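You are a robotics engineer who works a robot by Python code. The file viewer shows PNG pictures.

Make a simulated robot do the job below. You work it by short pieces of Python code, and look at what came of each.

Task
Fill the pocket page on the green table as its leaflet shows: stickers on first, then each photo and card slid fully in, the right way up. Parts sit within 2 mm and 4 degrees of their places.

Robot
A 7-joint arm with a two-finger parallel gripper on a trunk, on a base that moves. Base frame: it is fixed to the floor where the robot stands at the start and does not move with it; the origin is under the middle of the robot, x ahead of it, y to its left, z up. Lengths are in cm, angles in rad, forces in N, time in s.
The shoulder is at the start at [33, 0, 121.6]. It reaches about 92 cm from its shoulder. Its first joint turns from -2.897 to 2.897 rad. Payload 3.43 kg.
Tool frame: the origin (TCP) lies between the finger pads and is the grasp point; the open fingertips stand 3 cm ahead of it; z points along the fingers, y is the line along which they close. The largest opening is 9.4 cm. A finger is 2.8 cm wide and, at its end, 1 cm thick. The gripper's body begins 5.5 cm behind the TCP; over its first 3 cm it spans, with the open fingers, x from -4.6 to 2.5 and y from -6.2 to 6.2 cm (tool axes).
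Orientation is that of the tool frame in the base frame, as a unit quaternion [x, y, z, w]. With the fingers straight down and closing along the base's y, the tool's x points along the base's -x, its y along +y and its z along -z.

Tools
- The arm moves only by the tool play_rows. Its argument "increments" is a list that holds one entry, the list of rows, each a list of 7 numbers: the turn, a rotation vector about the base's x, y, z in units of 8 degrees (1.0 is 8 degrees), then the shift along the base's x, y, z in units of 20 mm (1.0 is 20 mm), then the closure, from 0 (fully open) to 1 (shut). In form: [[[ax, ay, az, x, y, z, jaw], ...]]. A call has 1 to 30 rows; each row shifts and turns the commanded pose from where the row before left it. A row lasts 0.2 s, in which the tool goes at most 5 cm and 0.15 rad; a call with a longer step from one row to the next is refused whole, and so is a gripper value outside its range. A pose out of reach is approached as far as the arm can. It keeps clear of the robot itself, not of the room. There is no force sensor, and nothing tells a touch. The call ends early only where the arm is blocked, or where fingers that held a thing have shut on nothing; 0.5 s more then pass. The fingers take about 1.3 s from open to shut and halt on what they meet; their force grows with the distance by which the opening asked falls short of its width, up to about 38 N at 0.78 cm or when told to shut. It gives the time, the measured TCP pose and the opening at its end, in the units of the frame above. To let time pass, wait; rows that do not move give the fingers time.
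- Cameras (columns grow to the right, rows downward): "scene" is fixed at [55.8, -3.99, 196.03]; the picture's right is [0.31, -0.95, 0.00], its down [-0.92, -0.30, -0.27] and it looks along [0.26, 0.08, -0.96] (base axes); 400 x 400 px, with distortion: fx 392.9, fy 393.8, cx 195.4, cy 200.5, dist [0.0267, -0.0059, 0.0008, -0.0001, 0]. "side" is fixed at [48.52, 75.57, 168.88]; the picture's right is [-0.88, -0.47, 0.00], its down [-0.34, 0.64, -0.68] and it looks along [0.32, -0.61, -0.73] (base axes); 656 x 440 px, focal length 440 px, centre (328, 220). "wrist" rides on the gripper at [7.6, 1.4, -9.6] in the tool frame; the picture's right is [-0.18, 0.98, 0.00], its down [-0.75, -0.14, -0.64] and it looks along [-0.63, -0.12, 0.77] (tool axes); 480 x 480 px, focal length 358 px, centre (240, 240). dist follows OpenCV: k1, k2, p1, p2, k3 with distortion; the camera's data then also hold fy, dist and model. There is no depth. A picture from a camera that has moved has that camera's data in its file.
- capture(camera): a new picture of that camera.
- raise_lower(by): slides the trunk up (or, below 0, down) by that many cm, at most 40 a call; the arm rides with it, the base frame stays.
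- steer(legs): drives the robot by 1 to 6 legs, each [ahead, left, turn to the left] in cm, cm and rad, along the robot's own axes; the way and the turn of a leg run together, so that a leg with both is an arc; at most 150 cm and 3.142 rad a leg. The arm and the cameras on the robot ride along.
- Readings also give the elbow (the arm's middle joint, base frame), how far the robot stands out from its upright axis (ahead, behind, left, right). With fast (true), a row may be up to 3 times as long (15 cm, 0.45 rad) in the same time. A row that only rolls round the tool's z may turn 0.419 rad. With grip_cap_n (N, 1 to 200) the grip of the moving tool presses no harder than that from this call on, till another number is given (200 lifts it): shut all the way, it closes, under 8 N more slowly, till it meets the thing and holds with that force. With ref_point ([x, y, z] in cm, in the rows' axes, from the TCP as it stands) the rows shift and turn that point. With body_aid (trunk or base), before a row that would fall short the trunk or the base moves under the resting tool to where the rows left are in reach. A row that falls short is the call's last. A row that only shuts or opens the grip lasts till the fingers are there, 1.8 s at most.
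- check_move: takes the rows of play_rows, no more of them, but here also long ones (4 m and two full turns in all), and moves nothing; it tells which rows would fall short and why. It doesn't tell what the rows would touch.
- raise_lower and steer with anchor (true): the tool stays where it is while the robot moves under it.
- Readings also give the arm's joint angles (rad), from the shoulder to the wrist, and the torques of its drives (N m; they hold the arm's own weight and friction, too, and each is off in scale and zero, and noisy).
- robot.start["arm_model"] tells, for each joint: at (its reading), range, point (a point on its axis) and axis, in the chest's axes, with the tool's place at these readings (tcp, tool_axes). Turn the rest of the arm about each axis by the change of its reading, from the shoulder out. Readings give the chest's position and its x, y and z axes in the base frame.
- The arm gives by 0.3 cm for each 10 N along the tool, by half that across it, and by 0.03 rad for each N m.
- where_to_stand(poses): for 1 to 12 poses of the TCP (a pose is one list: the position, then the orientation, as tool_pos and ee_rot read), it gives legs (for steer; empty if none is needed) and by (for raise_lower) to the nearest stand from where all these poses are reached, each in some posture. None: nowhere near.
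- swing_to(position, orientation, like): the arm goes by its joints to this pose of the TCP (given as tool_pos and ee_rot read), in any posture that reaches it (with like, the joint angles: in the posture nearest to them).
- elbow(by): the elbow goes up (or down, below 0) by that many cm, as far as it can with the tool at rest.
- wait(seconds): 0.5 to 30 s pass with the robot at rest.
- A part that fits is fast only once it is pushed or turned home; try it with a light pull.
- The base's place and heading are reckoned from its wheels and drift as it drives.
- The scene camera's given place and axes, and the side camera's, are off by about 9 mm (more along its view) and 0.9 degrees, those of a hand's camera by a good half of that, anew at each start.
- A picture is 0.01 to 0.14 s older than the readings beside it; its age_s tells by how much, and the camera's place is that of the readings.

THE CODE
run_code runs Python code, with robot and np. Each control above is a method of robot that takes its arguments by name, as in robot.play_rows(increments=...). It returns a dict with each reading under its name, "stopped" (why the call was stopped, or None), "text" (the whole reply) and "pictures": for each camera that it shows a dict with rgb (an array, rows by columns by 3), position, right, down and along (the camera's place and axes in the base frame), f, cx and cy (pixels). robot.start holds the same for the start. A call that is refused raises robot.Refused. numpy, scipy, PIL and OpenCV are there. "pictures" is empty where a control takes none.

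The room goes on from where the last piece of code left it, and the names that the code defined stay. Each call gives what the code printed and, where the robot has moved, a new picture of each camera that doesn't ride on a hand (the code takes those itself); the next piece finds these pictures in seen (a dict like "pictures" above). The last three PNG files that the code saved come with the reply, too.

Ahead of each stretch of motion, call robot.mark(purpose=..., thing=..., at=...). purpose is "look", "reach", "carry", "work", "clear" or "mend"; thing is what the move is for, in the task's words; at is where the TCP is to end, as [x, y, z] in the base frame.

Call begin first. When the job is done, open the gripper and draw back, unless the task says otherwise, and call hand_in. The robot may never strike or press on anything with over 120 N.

Request:
begin()

```text
The code runs in /workdir/runs/start0.
time: 0.0
tool_pos: [56.3, -33.63, 114.91]
ee_rot: [0.0, 1.0, 0.0, 0.0]
gripper_width: 9.4
joint angles: [1.878, 1.515, -1.086, 2.25, 1.847, -1.979, 0.415]
joint torques: [-0.16, 16.18, 8.18, -1.75, -0.89, 0.01, 0.07]
elbow: [25.12, -36.4, 121.32]
trunk travel left (down, up): [-41.1, 19.9]
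robot x, y, heading: [0.35, -0.04, 0.004]
stands out: [61.0, 45.0, 29.0, 43.3]
chest position: [33.06, -0.02, 121.59]
chest axes: [[1.0, 0.0, -0.0001], [0.0, 1.0, 0.0001], [0.0001, -0.0001, 1.0]]
at 0 s; pictures: scene, side
```

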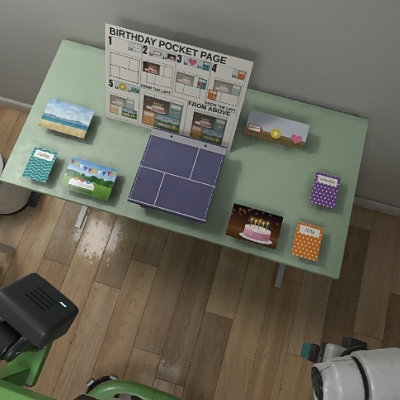

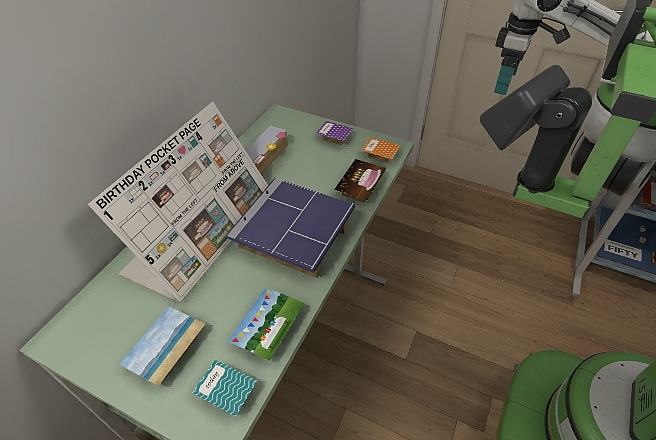

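```python
from PIL import Image
import cv2, json
print(robot.start.keys())
print(robot.start['arm_model'])
S={}
for c in ['scene','side','wrist']:
    r=robot.capture(camera=c)
    p=r['pictures'][c]; S[c]=p
    print(c,{k:v for k,v in p.items() if k!='rgb'})
def up(p,box,k,name):
    im=Image.fromarray(p['rgb'] if isinstance(p,dict) else p).crop(box)
    im.resize((int(im.width*k),int(im.height*k)),Image.LANCZOS).save(name)
up(S['scene'],(90,10,270,170),6,'a.png')
up(S['side'],(80,90,290,310),5,'b.png')
up(S['wrist'],(0,0,480,480),2,'c.png')
```

```text
dict_keys(['stopped', 'text', 'time', 'tool_pos', 'ee_rot', 'gripper_width', 'joint angles', 'joint torques', 'elbow', 'trunk travel left (down, up)', 'robot x, y, heading', 'stands out', 'chest position', 'chest axes', 'pictures', 'arm_model'])
{'at': [1.8778, 1.51564, -1.08507, 2.24973, 1.84656, -1.97955, 0.41609], 'range': [[-2.86234, 2.86234], [-1.15192, 2.16421], [-2.56563, 2.56563], [0.03491, 2.56563], [-2.86234, 2.86234], [-2.00713, 2.00713], [-3.00197, 3.00197]], 'point': [[-0.01, 0.01, 10.03], [-0.01, 0.01, 0.03], [-3.37, -10.58, -0.59], [-8.08, -36.4, -0.27], [1.85, -35.96, 4.85], [23.24, -33.58, 13.75], [23.24, -33.58, 6.75]], 'axis': [[0.0001, -0.0001, -1.0], [-0.9532, 0.3022, -0.0001], [-0.3018, -0.9518, -0.0551], [-0.4599, 0.0947, 0.8829], [0.8394, 0.3707, 0.3975], [0.4039, -0.9148, 0.0], [0.0, 0.0, -1.0]], 'slides': [False, False, False, False, False, False, False], 'tcp': [23.24, -33.58, -6.75], 'tool_axes': [[-1.0, 0.0003, 0.0], [0.0003, 1.0, 0.0], [0.0, 0.0, -1.0]]}
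scene {'position': array([ 55.8 ,  -3.99, 196.03]), 'right': array([ 0.3088, -0.9511,  0.    ]), 'down': array([-0.9153, -0.2972, -0.272 ]), 'along': array([ 0.2587,  0.084 , -0.9623]), 'f': 392.9, 'cx': 195.4, 'cy': 200.5, 'fy': 393.8, 'dist': array([ 0.0267, -0.0059,  0.0008, -0.0001,  0.    ]), 'model': 'radial', 'age_s': 0.048}
side {'position': array([ 48.52,  75.57, 168.88]), 'right': array([-0.884 , -0.4675,  0.    ]), 'down': array([-0.3407,  0.6441, -0.6849]), 'along': array([ 0.3202, -0.6054, -0.7287]), 'f': 440.2, 'cx': 328.0, 'cy': 220.0, 'age_s': 0.092}
wrist {'position': array([ 48.52, -32.18, 124.4 ]), 'right': array([1.828e-01, 9.832e-01, 3.000e-04]), 'down': array([ 0.7535, -0.1403,  0.6422]), 'along': array([ 0.6315, -0.1172, -0.7664]), 'f': 357.8, 'cx': 240.0, 'cy': 240.0, 'age_s': 0.05}
at 0 s; pictures: a.png, b.png, c.png
```

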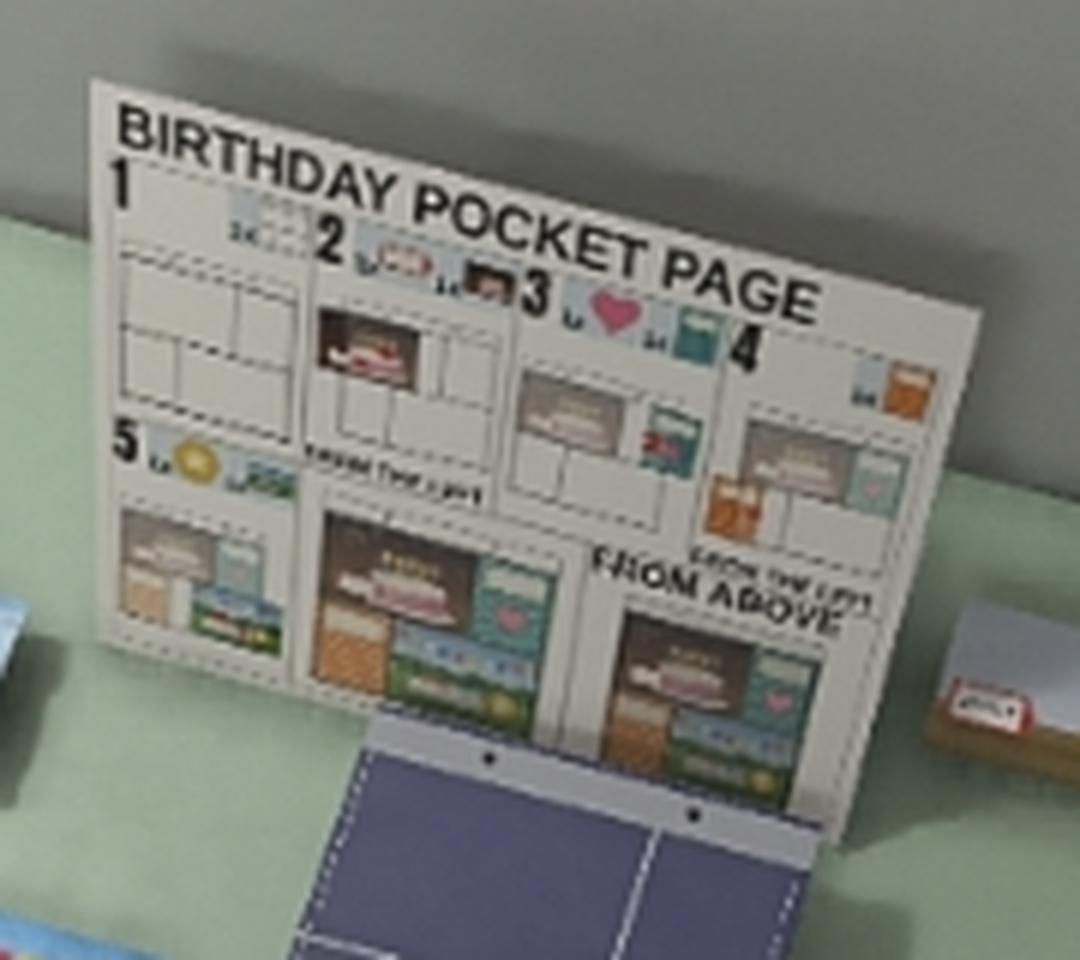

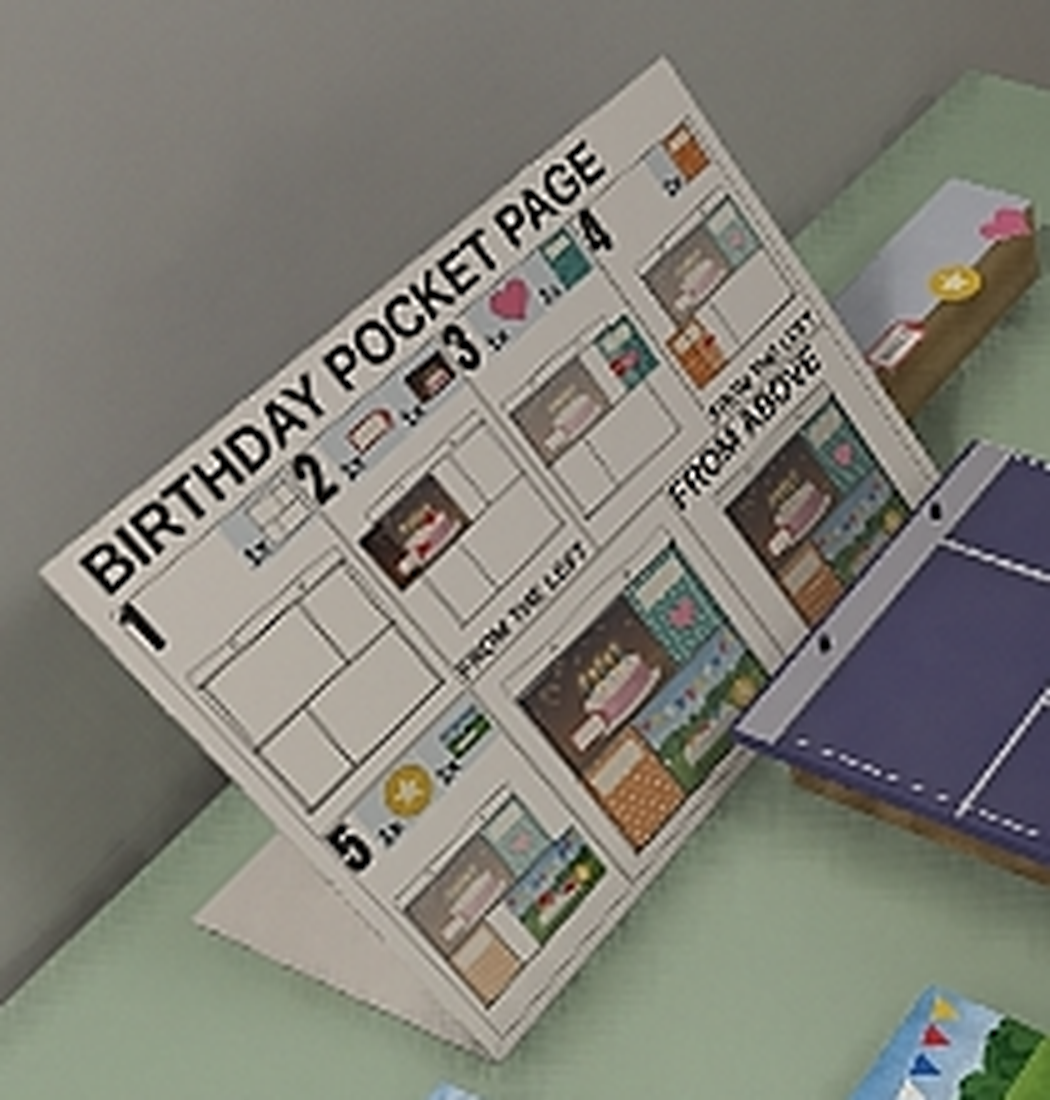

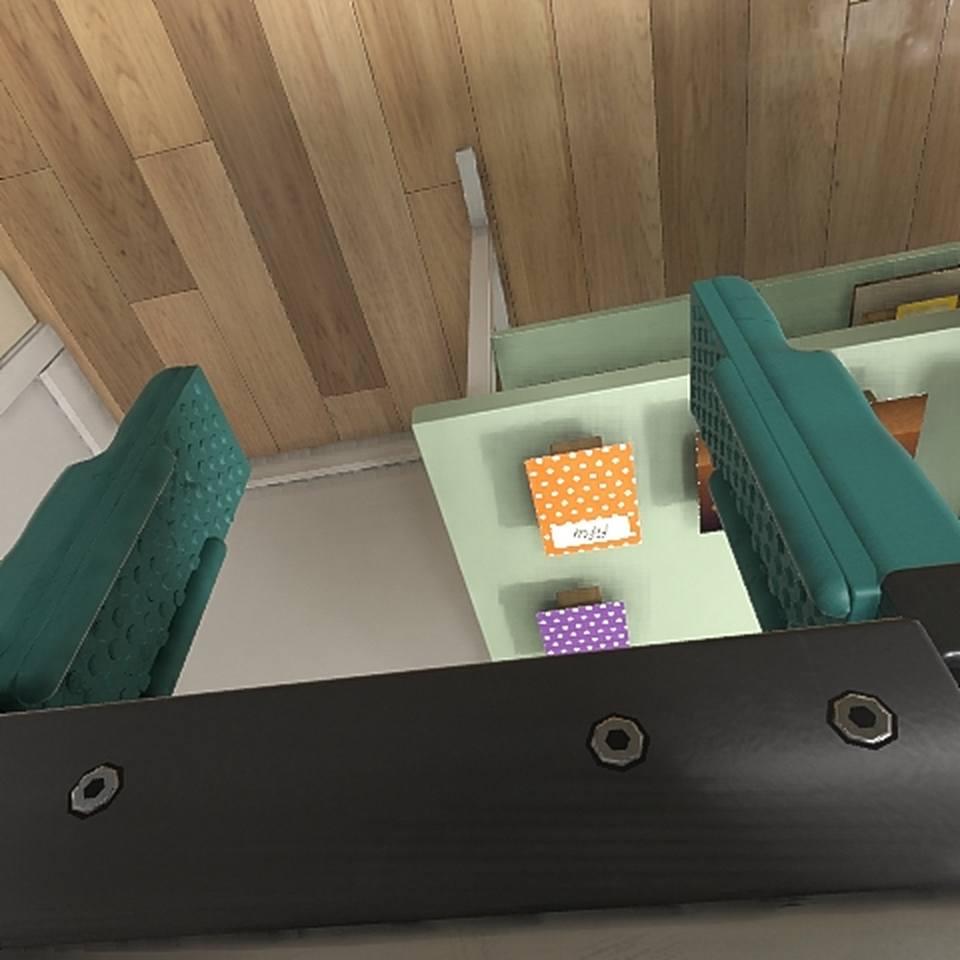

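```python
up(S['scene'],(0,20,200,240),5,'a.png')
up(S['scene'],(180,80,380,300),5,'b.png')
up(S['side'],(220,100,420,290),5.5,'c.png')
```

```text
at 0 s; pictures: a.png, b.png, c.png
```

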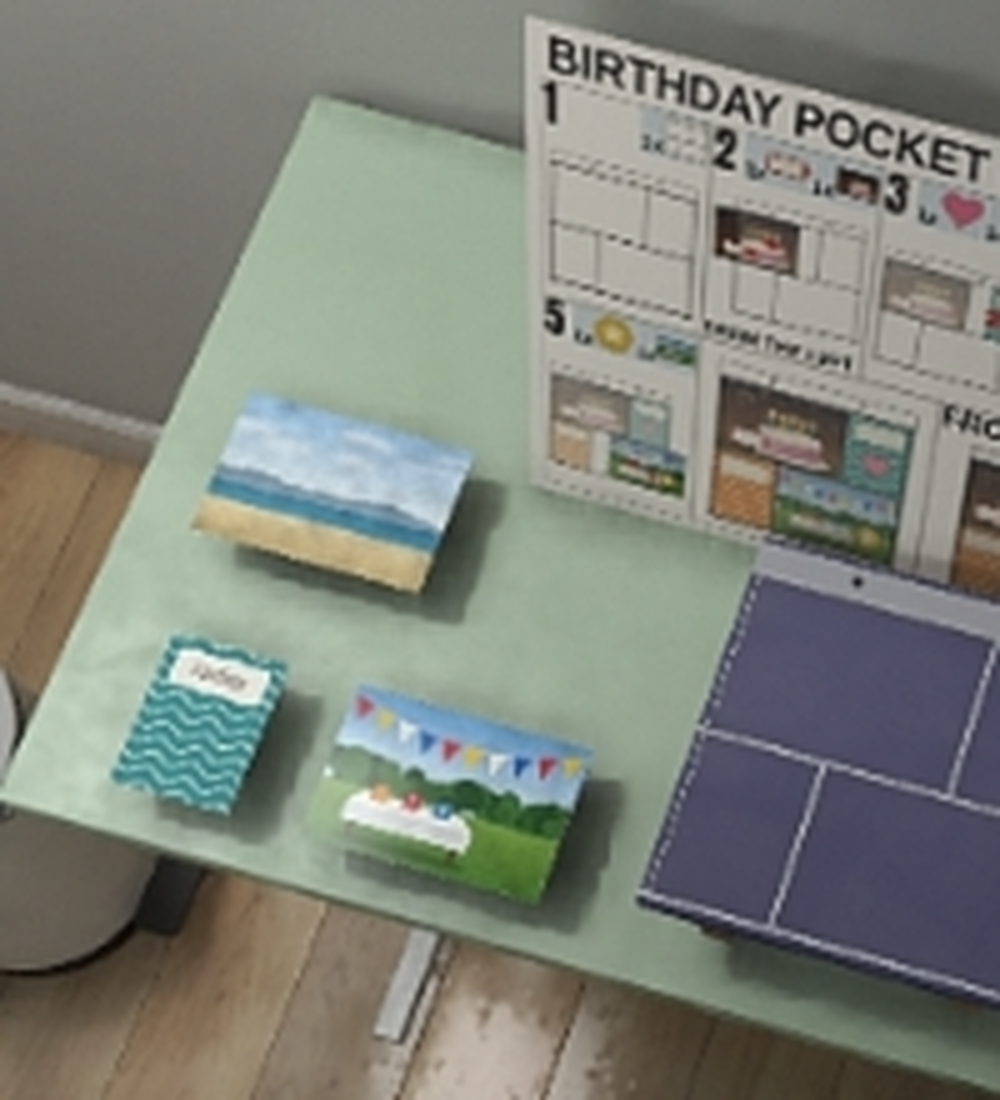

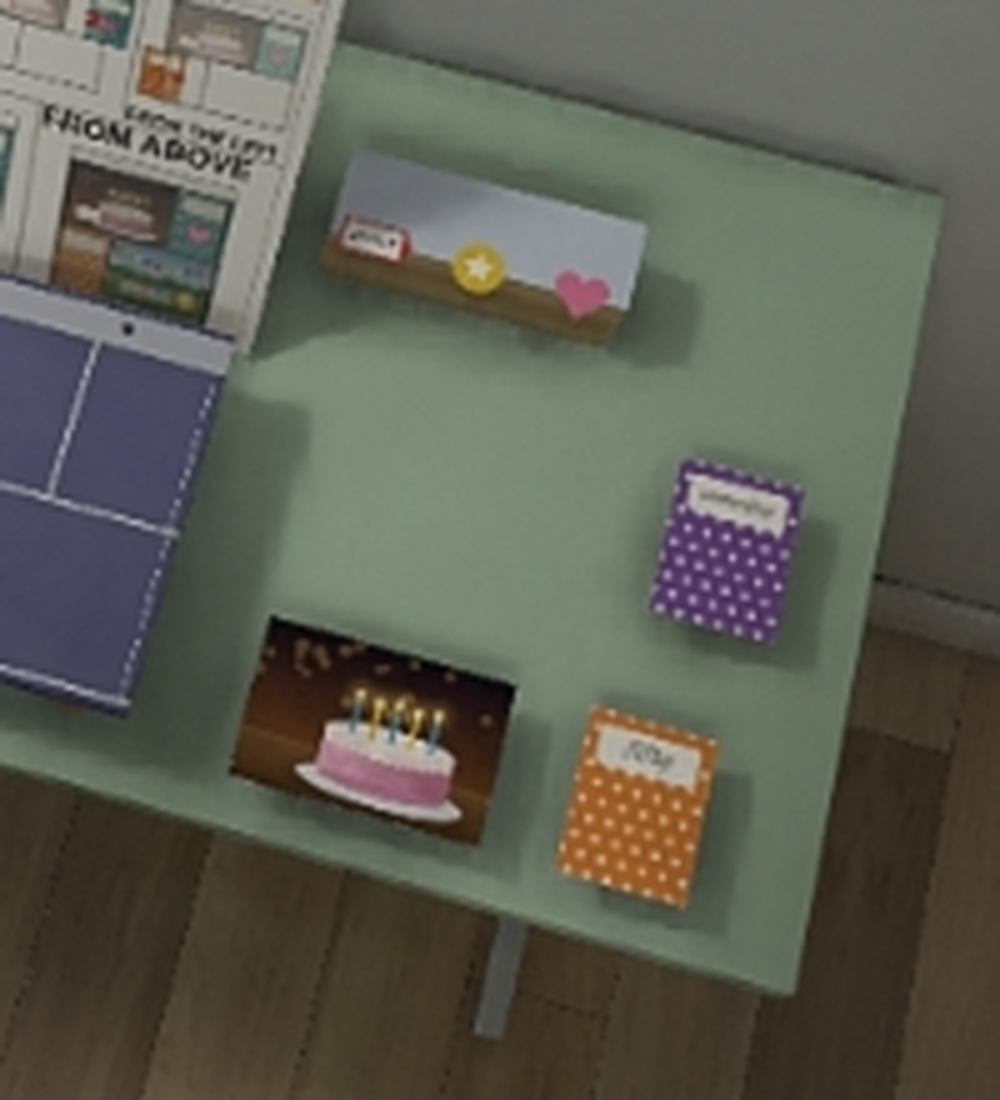

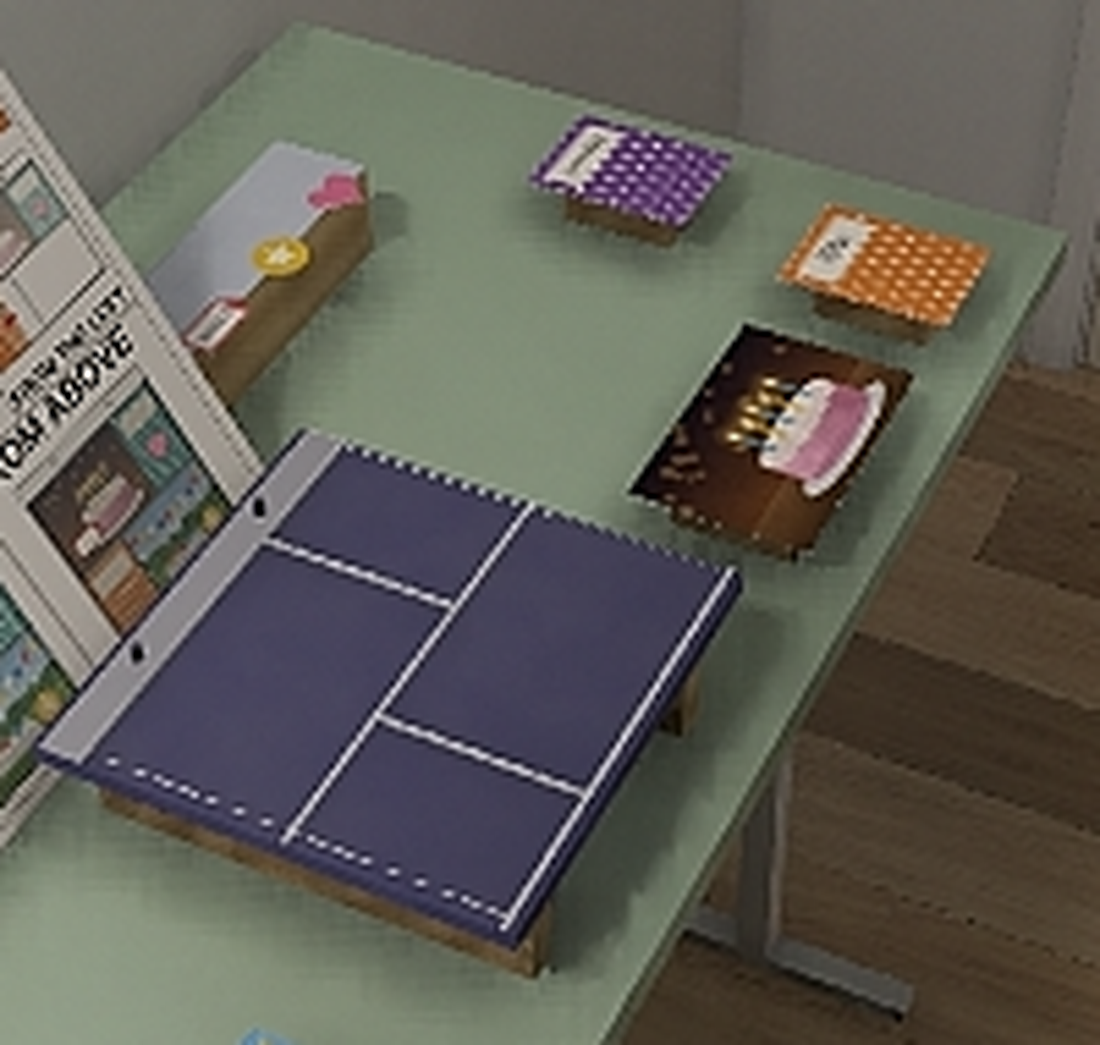

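```python
up(S['side'],(100,220,340,440),5,'a.png')
up(S['wrist'],(200,150,480,340),4,'b.png')
```

```text
at 0 s; pictures: a.png, b.png
```

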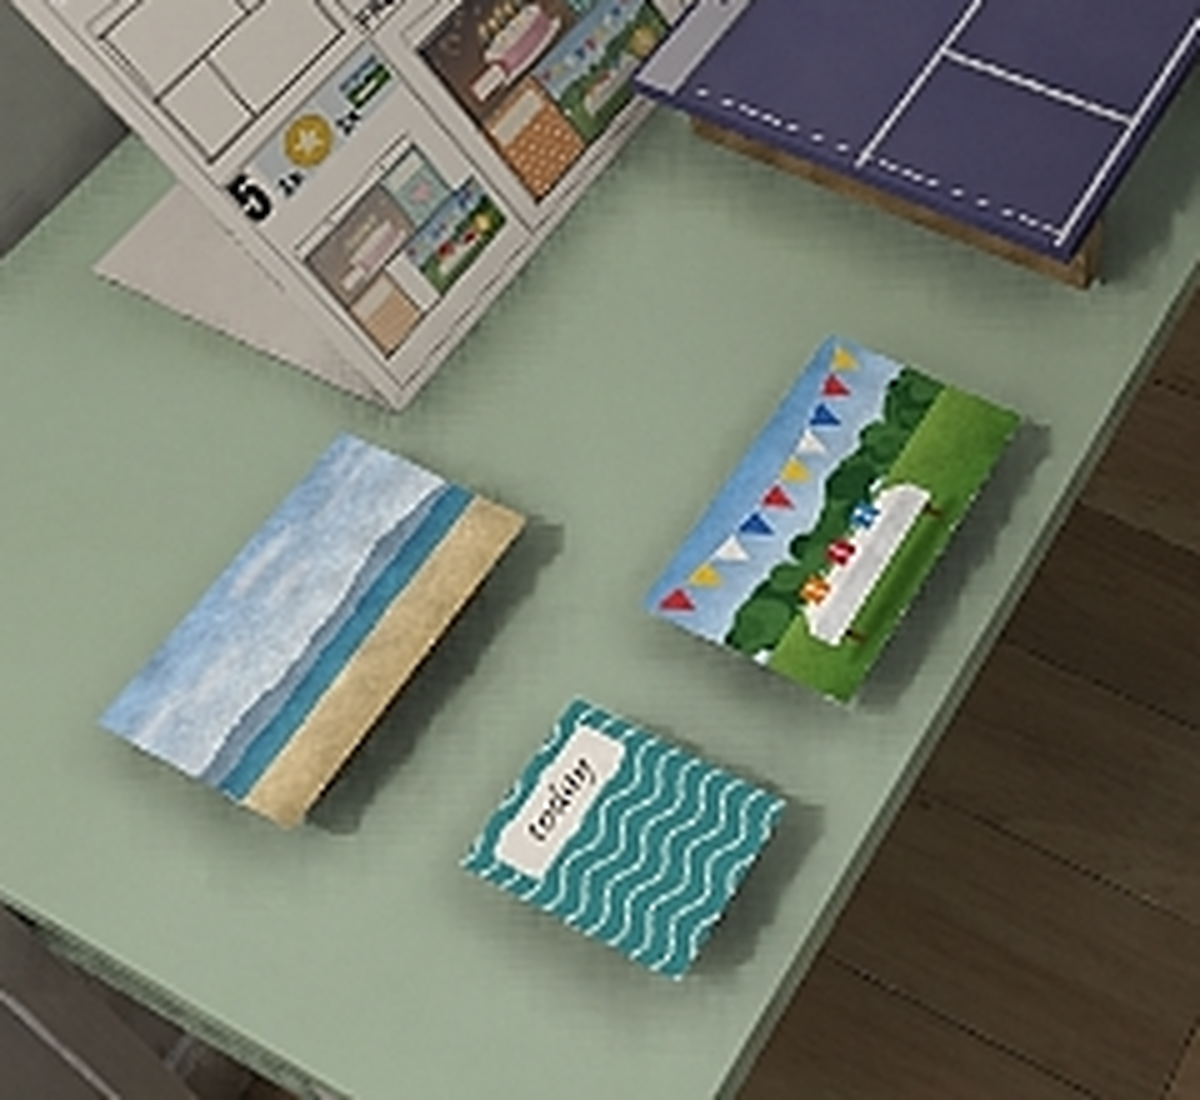

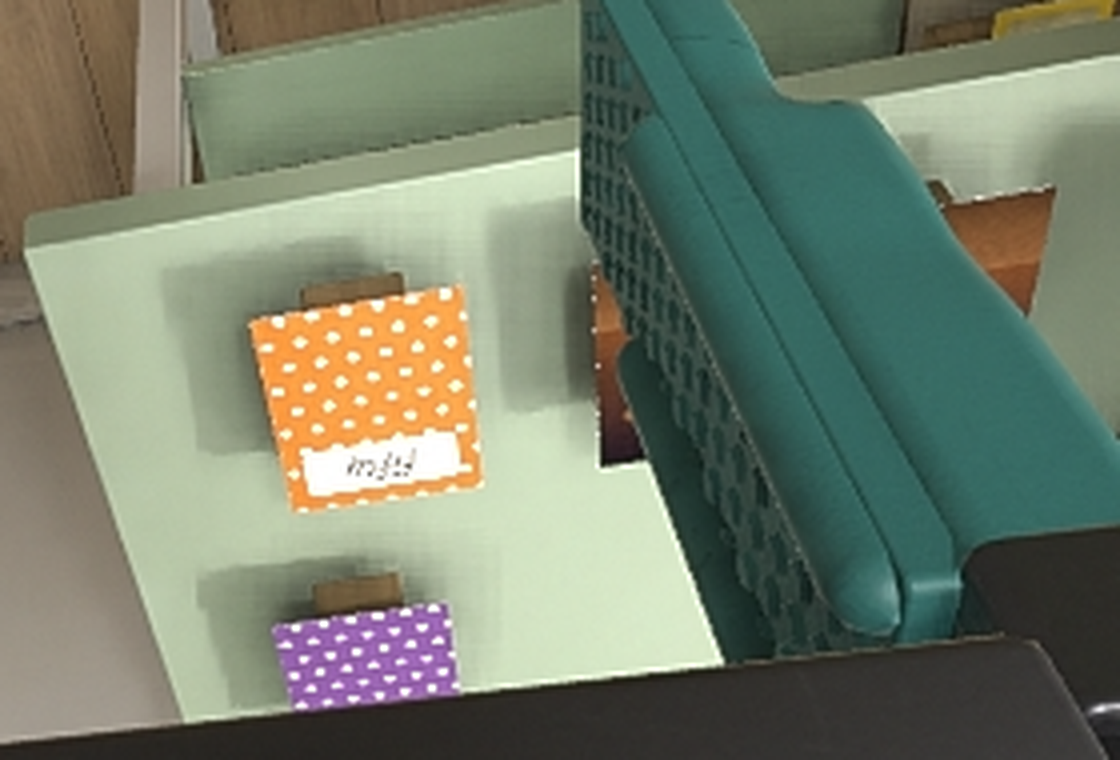

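```python
from scipy.spatial.transform import Rotation as Rot
from scipy.optimize import least_squares
np.set_printoptions(precision=3,suppress=True,linewidth=160)
def camR(p):
    R=np.array([p['right'],p['down'],p['along']]).T
    U,_,Vt=np.linalg.svd(R); return U@Vt
def proj(p,X,d=None):
    R=camR(p); t=np.array(p['position'],float)
    if d is not None:
        t=t+R@d[:3]; R=R@Rot.from_rotvec(d[3:6]).as_matrix()
    Xc=(np.atleast_2d(X)-t)@R
    x=Xc[:,0]/Xc[:,2]; y=Xc[:,1]/Xc[:,2]
    if 'dist' in p:
        k1,k2,p1,p2,k3=p['dist']; r2=x*x+y*y; s=1+k1*r2+k2*r2*r2+k3*r2**3
        x,y=x*s+2*p1*x*y+p2*(r2+2*x*x), y*s+p1*(r2+2*y*y)+2*p2*x*y
    return np.c_[p['f']*x+p['cx'],p.get('fy',p['f'])*y+p['cy']]
obs=[]
def add(c,o,k,d):
    for n,(u,v) in d.items(): obs.append((c,n,o[0]+u/k,o[1]+v/k))
add('scene',(0,20),5,dict(bTL=(250,393),bTR=(476,452),bBR=(420,594),bBL=(192,529),tTL=(174,634),tTR=(290,662),tBR=(230,815),tBL=(110,780),gTL=(358,686),gTR=(594,750),gBR=(539,905),gBL=(303,836),h1=(858,582),j1=(824,765),j2=(774,926),j3=(953,796),j4=(995,642),jL=(701,731)))
add('scene',(180,80),5,dict(cTL=(272,616),cTR=(518,686),cBR=(477,846),cBL=(229,772),oTL=(593,706),oTR=(718,740),oBR=(685,908),oBL=(557,871),pTL=(683,458),pTR=(805,486),pBR=(773,644),pBL=(649,609),lTR=(647,224),lBR=(628,309),star=(478,268),heart=(581,293),label=(375,239),TFR=(943,198),TNR=(795,994),h2=(128,329),jR=(177,535)))
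add('side',(220,100),5.5,dict(cTL=(628,492),cTR=(745,324),cBR=(914,373),cBL=(797,560),oTL=(778,275),oTR=(831,204),oBR=(992,247),oBL=(946,326),pTL=(528,183),pTR=(587,116),pBR=(733,153),pBL=(682,228),lTR=(279,141),lBR=(362,166),star=(280,256),heart=(336,191),label=(217,324),TFR=(298,22),TNR=(1066,235),h1=(137,653),h2=(260,508),j1=(378,716),j2=(586,795),j3=(454,605),j4=(264,539),jL=(285,842),jR=(531,503)))
add('side',(100,220),5,dict(bTL=(98,723),bTR=(345,431),bBR=(526,519),bBL=(290,828),tTL=(460,862),tTR=(580,698),tBR=(787,800),tBL=(680,982),gTL=(644,607),gTR=(834,335),gBR=(1022,414),gBL=(848,708),LBL=(398,410)))
add('wrist',(200,150),4,dict(oBR=(250,321),oBL=(463,285),oTL=(484,487),oTR=(294,513),pBR=(273,625),pBL=(448,601),TNR=(26,250),cBL=(1056,186),cTR=(600,467)))
add('scene',(90,10),6,dict(LTL=(91,78),LTR=(982,312),LBL=(98,643)))
add('side',(80,90),5,dict(LTL=(39,570),LTR=(664,56)))
names=sorted({o[1] for o in obs}); cams=['scene','side','wrist']
def res(v):
    D=v[:18].reshape(3,6); X=v[18:].reshape(-1,3); r=[]
    for c,n,u,w in obs:
        r+=list((proj(S[c],X[names.index(n)],D[cams.index(c)])[0]-[u,w])/0.5)
    for i,s in enumerate([1,1,.55]):
        r+=list(D[i,:3]/(0.6*s))+list(D[i,3:]/(0.01*s))
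    z=[X[names.index(a+b),2] for a in 'btgcop' for b in ['TL','TR','BL','BR']]
    r+=list((np.array(z)-np.mean(z))/0.1)
    return np.array(r)
v0=np.r_[np.zeros(18),np.tile([90,0,80.],len(names))]
sol=least_squares(res,v0)
D0=dict(zip(cams,sol.x[:18].reshape(3,6))); P0=dict(zip(names,sol.x[18:].reshape(-1,3)))
print(sol.cost,D0)
for n in names: print(n,P0[n])
for a in 'btgcop': print(a,[round(np.linalg.norm(P0[a+i]-P0[a+j]),2) for i,j in [('TL','TR'),('BL','BR'),('TL','BL'),('TR','BR')]])
```

```text
27.246225083849904 {'scene': array([ 0.232, -0.273, -1.07 ,  0.002,  0.009, -0.003]), 'side': array([ 0.294, -0.401,  0.471, -0.005, -0.002,  0.005]), 'wrist': array([ 0.267, -0.256,  0.194,  0.005,  0.003,  0.001])}
LBL [105.838  41.493  80.299]
LTL [120.952  41.939 106.253]
LTR [122.048   0.009 106.273]
TFR [132.157 -40.717  79.651]
TNR [ 78.593 -42.498  79.478]
bBL [94.962 59.492 83.195]
bBR [95.352 44.275 83.185]
bTL [104.932  59.843  83.212]
bTR [105.475  44.541  83.199]
cBL [80.065 -6.686 83.073]
cBR [ 80.369 -22.015  83.24 ]
cTL [89.918 -6.687 83.211]
cTR [ 90.401 -21.808  83.227]
gBL [78.26  45.    83.134]
gBR [78.775 29.695 83.212]
gTL [88.294 45.359 83.223]
gTR [88.803 30.044 83.216]
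h1 [102.849  17.518  87.634]
h2 [103.13    6.776  87.643]
heart [114.921 -18.885  85.821]
j1 [91.103 15.622 87.496]
j2 [80.865 15.151 87.178]
j3 [91.712  7.793 87.231]
j4 [101.793   8.433  87.547]
jL [91.064 23.387 87.061]
jR [91.722  0.125 87.353]
lBR [114.991 -21.922  85.555]
lTR [120.721 -21.698  85.677]
label [114.415  -5.836  85.777]
oBL [ 80.401 -26.705  83.221]
oBR [ 80.642 -34.364  83.218]
oTL [ 90.594 -26.383  83.276]
oTR [ 90.766 -34.001  83.221]
pBL [ 97.424 -28.146  83.19 ]
pBR [ 97.668 -35.785  83.201]
pTL [107.461 -27.863  83.189]
pTR [107.791 -35.443  83.206]
star [114.587 -12.424  85.744]
tBL [77.904 57.182 83.211]
tBR [78.218 49.48  83.206]
tTL [88.086 57.483 83.232]
tTR [88.27  49.886 83.222]
b [np.float64(15.31), np.float64(15.22), np.float64(9.98), np.float64(10.13)]
t [np.float64(7.6), np.float64(7.71), np.float64(10.19), np.float64(10.06)]
g [np.float64(15.32), np.float64(15.31), np.float64(10.04), np.float64(10.03)]
c [np.float64(15.13), np.float64(15.33), np.float64(9.85), np.float64(10.03)]
o [np.float64(7.62), np.float64(7.66), np.float64(10.2), np.float64(10.13)]
p [np.float64(7.59), np.float64(7.64), np.float64(10.04), np.float64(10.13)]
at 0 s; pictures: none, as the robot has not moved
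```

```python
def cap(c,n=1):
    ps=[robot.capture(camera=c) for _ in range(n)]
    p=dict(ps[-1]['pictures'][c]); p['rgb']=np.mean([q['pictures'][c]['rgb'].astype(float) for q in ps],0).round().astype(np.uint8)
    p['t']=ps[-1].get('time'); p['r']={k:v for k,v in ps[-1].items() if k!='pictures'}
    return p
a=cap('side',2); print(a['r']); print(np.abs(a['rgb'].astype(int)-S['side']['rgb']).mean())
up(S['side'],(470,0,656,130),6,'a.png')
up(S['scene'],(280,310,400,400),8,'b.png')
up(S['scene'],(238,102,318,156),13,'c.png')
```

```text
{'stopped': None, 'text': 'taken', 'taken': ''}
0.7289830469327421
at 0 s; pictures: a.png, b.png, c.png
```

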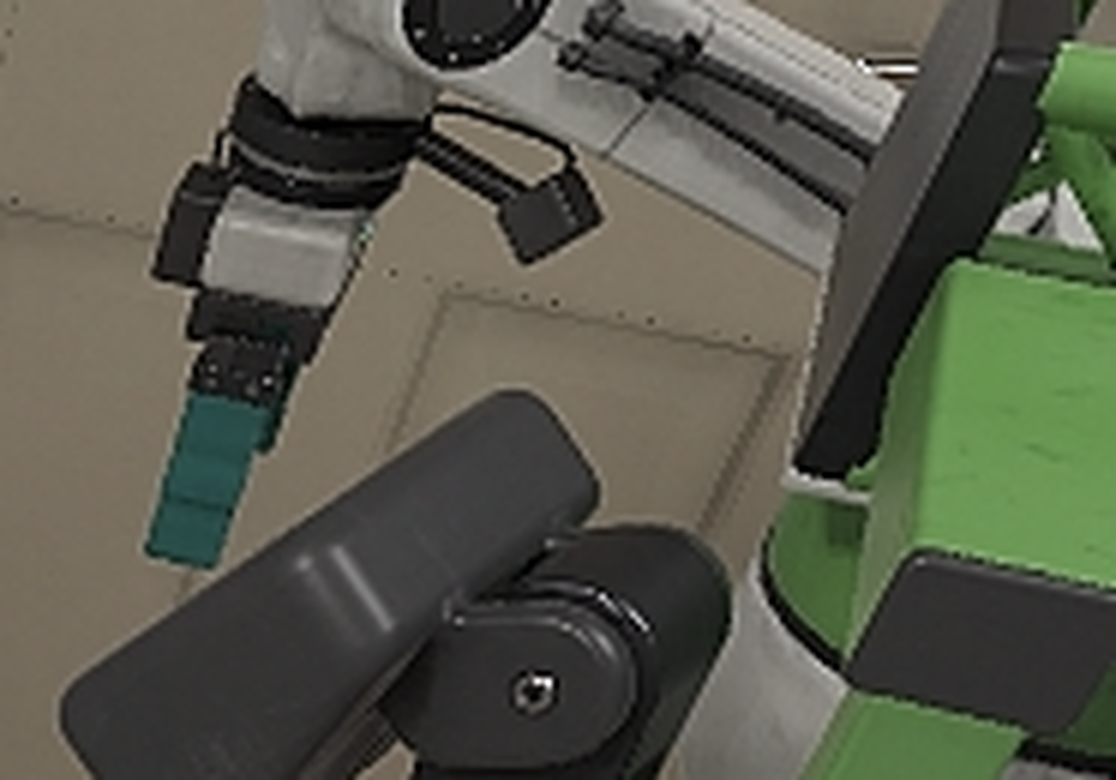

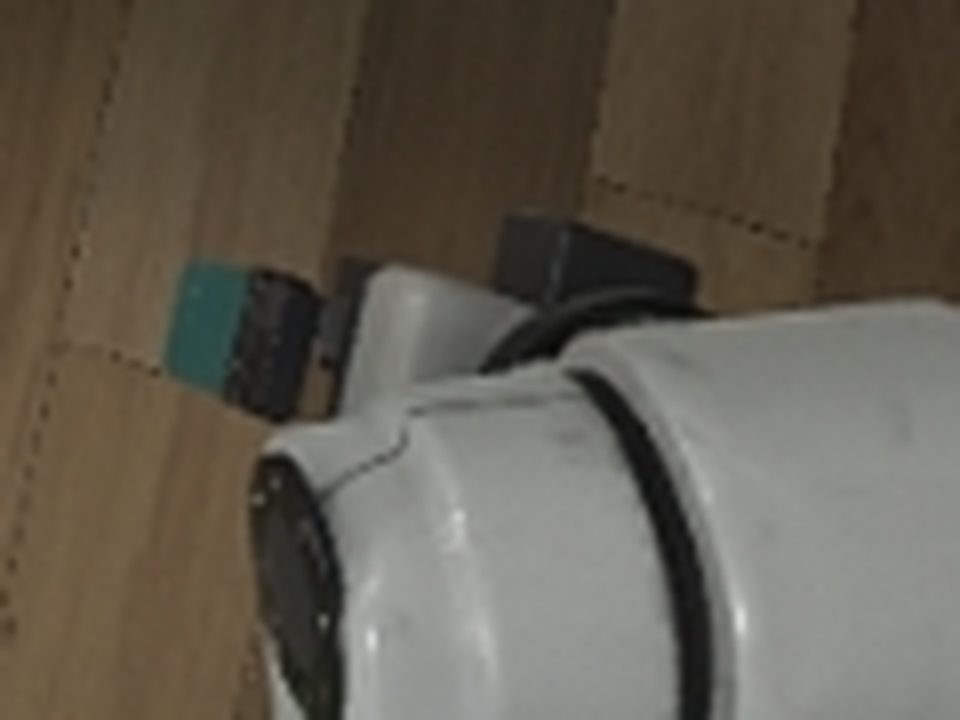

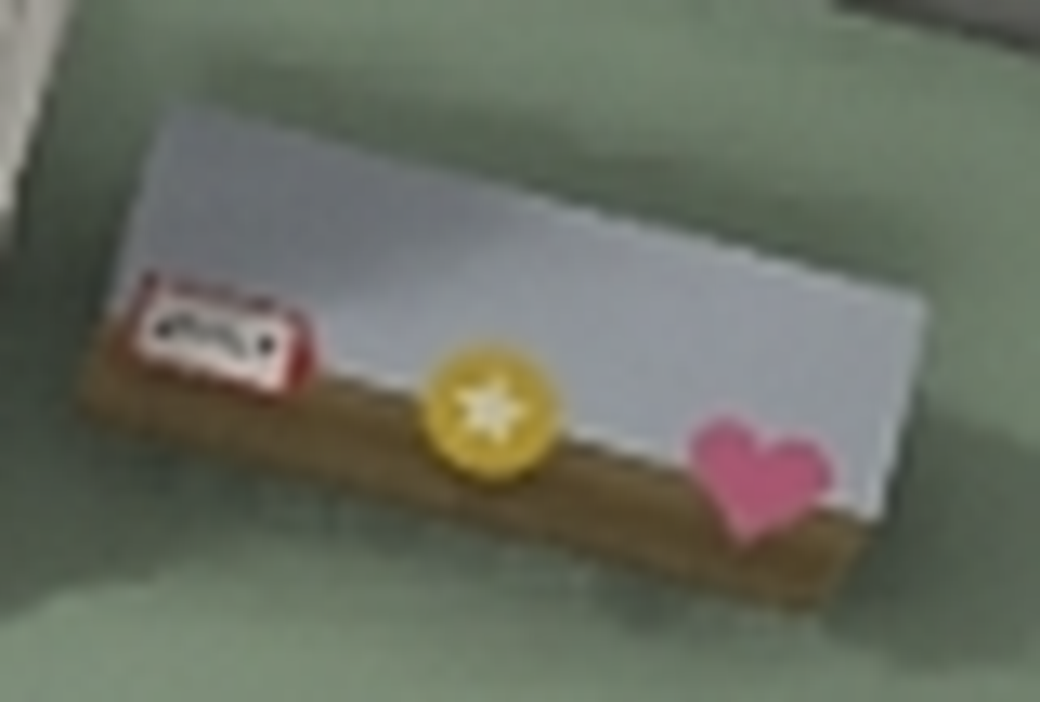

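```python
def ray(p,uv,d=None):
    R=camR(p); t=np.array(p['position'],float)
    if d is not None:
        t=t+R@d[:3]; R=R@Rot.from_rotvec(d[3:6]).as_matrix()
    uv=np.atleast_2d(np.array(uv,float))
    K=np.array([[p['f'],0,p['cx']],[0,p.get('fy',p['f']),p['cy']],[0,0,1]])
    xy=cv2.undistortPoints(uv[:,None,:],K,np.array(p.get('dist',np.zeros(5))))[:,0]
    return t,np.c_[xy,np.ones(len(xy))]@R.T
def back(p,uv,val,d=None,ax=2):
    t,v=ray(p,uv,d); return t+v*((val-t[ax])/v[:,ax])[:,None]
tp=np.array(robot.start['tool_pos'])
for n,(u,v,y) in dict(camA=(530,265,-31),camB=(603,215,-31),camC=(575,165,-31),camD=(500,205,-31),tipL=(147,550,-28.4),tipR=(218,568,-28.4),fbase=(190,395,-27.5),carr=(205,340,-27.5),rail=(190,325,-29.5),rail2=(195,290,-29.5),box=(152,272,-32),box2=(190,162,-32),flange=(232,125,-33.6),flange2=(425,160,-33.6),w=(258,75,-33.6),w2=(436,95,-33.6)).items():
    print(n,back(S['side'],(470+u/6,v/6),y,D0['side'],1)[0]-tp)
for n,(u,v,z) in dict(f=(170,350,114),f2=(235,340,119),carr=(300,350,121),rail=(325,330,122),body=(355,340,125),box=(500,250,124),box2=(695,275,128),wrist=(270,450,138),wrist2=(255,540,133),fl=(485,370,131)).items():
    print(n,back(S['scene'],(280+u/8,310+v/8),z,D0['scene'])[0]-tp)
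# fingers in wrist picture
for n,(u,v,y) in dict(L1=(197,367,-4.7),L2=(251,465,-4.7),R1=(692,283,4.7),R2=(692,412,4.7),R3=(742,277,5.7),L3=(165,370,-5.7)).items():
    print(n,back(S['wrist'],(u/2,v/2),tp[1]+y,None,1)[0]-tp, back(S['wrist'],(u/2,v/2),tp[1]+y,D0['wrist'],1)[0]-tp)
```

```text
camA [-8.547  2.63   9.533]
camB [-10.225   2.63   11.717]
camC [-8.739  2.63  13.197]
camD [-6.856  2.63  11.387]
tipL [ 1.187  5.23  -3.312]
tipR [-1.653  5.23  -3.345]
fbase [1.255 6.13  3.781]
carr [1.312 6.13  5.978]
rail [2.184 4.13  5.487]
rail2 [2.374 4.13  6.835]
box [4.373 1.63  6.049]
box2 [ 4.122  1.63  10.387]
flange [ 3.183  0.03  11.352]
flange2 [-3.817  0.03  11.406]
w [ 2.787  0.03  13.266]
w2 [-3.436  0.03  13.689]
f [-1.007  6.395 -0.91 ]
f2 [-0.291  6.397  4.09 ]
carr [-0.041  5.544  6.09 ]
rail [0.535 5.42  7.09 ]
body [ 0.502  5.724 10.09 ]
box [3.304 2.784 9.09 ]
box2 [ 3.887  0.33  13.09 ]
wrist [-1.876 11.01  23.09 ]
wrist2 [-3.598  9.374 18.09 ]
fl [ 0.686  5.161 16.09 ]
L1 [-2.185 -4.7   -1.543] [-1.954 -4.7   -2.501]
L2 [ 0.21  -4.7   -1.696] [ 0.573 -4.7   -2.681]
R1 [-0.473  4.7   -4.922] [-1.315  4.7   -3.767]
R2 [ 2.869  4.7   -4.859] [ 1.671  4.7   -3.709]
R3 [-0.49   5.7   -4.777] [-1.157  5.7   -3.976]
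L3 [-1.891 -5.7   -2.219] [-1.688 -5.7   -3.136]
at 0 s; pictures: none, as the robot has not moved
```

```python
from scipy.spatial.transform import Slerp
AM=robot.start['arm_model']
def fk(q,chest):
    R=np.eye(3); t=np.zeros(3); pts=[]; axs=[]
    for i in range(7):
        p=np.array(AM['point'][i]); a=np.array(AM['axis'][i]); a=a/np.linalg.norm(a)
        pts.append(R@p+t+chest); axs.append(R@a)
        Ri=Rot.from_rotvec(a*(q[i]-AM['at'][i])).as_matrix()
        t=R@(p-Ri@p)+t; R=R@Ri
    return R@np.array(AM['tcp'])+t+chest, R@np.array(AM['tool_axes']).T, np.array(pts), np.array(axs)
def ori(yaw,pitch,roll=0):
    B=np.array([[0,1,0],[0,0,1],[1,0,0]],float).T
    return Rot.from_euler('ZYX',[yaw,pitch,roll],degrees=True).as_matrix()@B
def eul(R):
    B=np.array([[0,1,0],[0,0,1],[1,0,0]],float).T
    return Rot.from_matrix(R@B.T).as_euler('ZYX',degrees=True)
def rect(p,O,ex,ey,w,h,k,d=None,interp=cv2.INTER_CUBIC):
    u,v=np.meshgrid((np.arange(int(w*k))+.5)/k,(np.arange(int(h*k))+.5)/k)
    X=np.array(O)+u.reshape(-1,1)*np.array(ex)+v.reshape(-1,1)*np.array(ey)
    m=(proj(p,X,d)-.5).reshape(*u.shape,2).astype(np.float32)
    return cv2.remap(p['rgb'],m[...,0],m[...,1],interp)
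unit=lambda v:np.array(v,float)/np.linalg.norm(v)
Lx=unit(P0['LTR']-P0['LTL']); Ly=unit(P0['LBL']-P0['LTL'])
Image.fromarray(rect(S['side'],P0['LTL'],Lx,Ly,42,30,25,D0['side'])).save('a.png')
Image.fromarray(rect(S['scene'],P0['LTL'],Lx,Ly,42,30,25,D0['scene'])).save('b.png')
Image.fromarray(rect(S['side'],(108,28,87.3),(0,-1,0),(-1,0,0),32,32,30,D0['side'])).save('c.png')
print(Lx,Ly)
R0=Rot.from_quat(robot.start['ee_rot']).as_matrix()
rv=Rot.from_matrix(ori(0,55)@R0.T).as_rotvec(degrees=True)
dp=np.array([105,8,97])-tp
rows=[list(np.r_[rv/8/20,dp/2/20,0.]) for _ in range(20)]
print(robot.check_move(increments=[rows]))
```

```text
[ 0.026 -1.     0.   ] [-0.503 -0.015 -0.864]
{'stopped': None, 'text': 'every row is in reach', 'every row is in reach': '', 'pictures': {}}
at 0 s; pictures: scene, side, a.png, b.png, c.png
```

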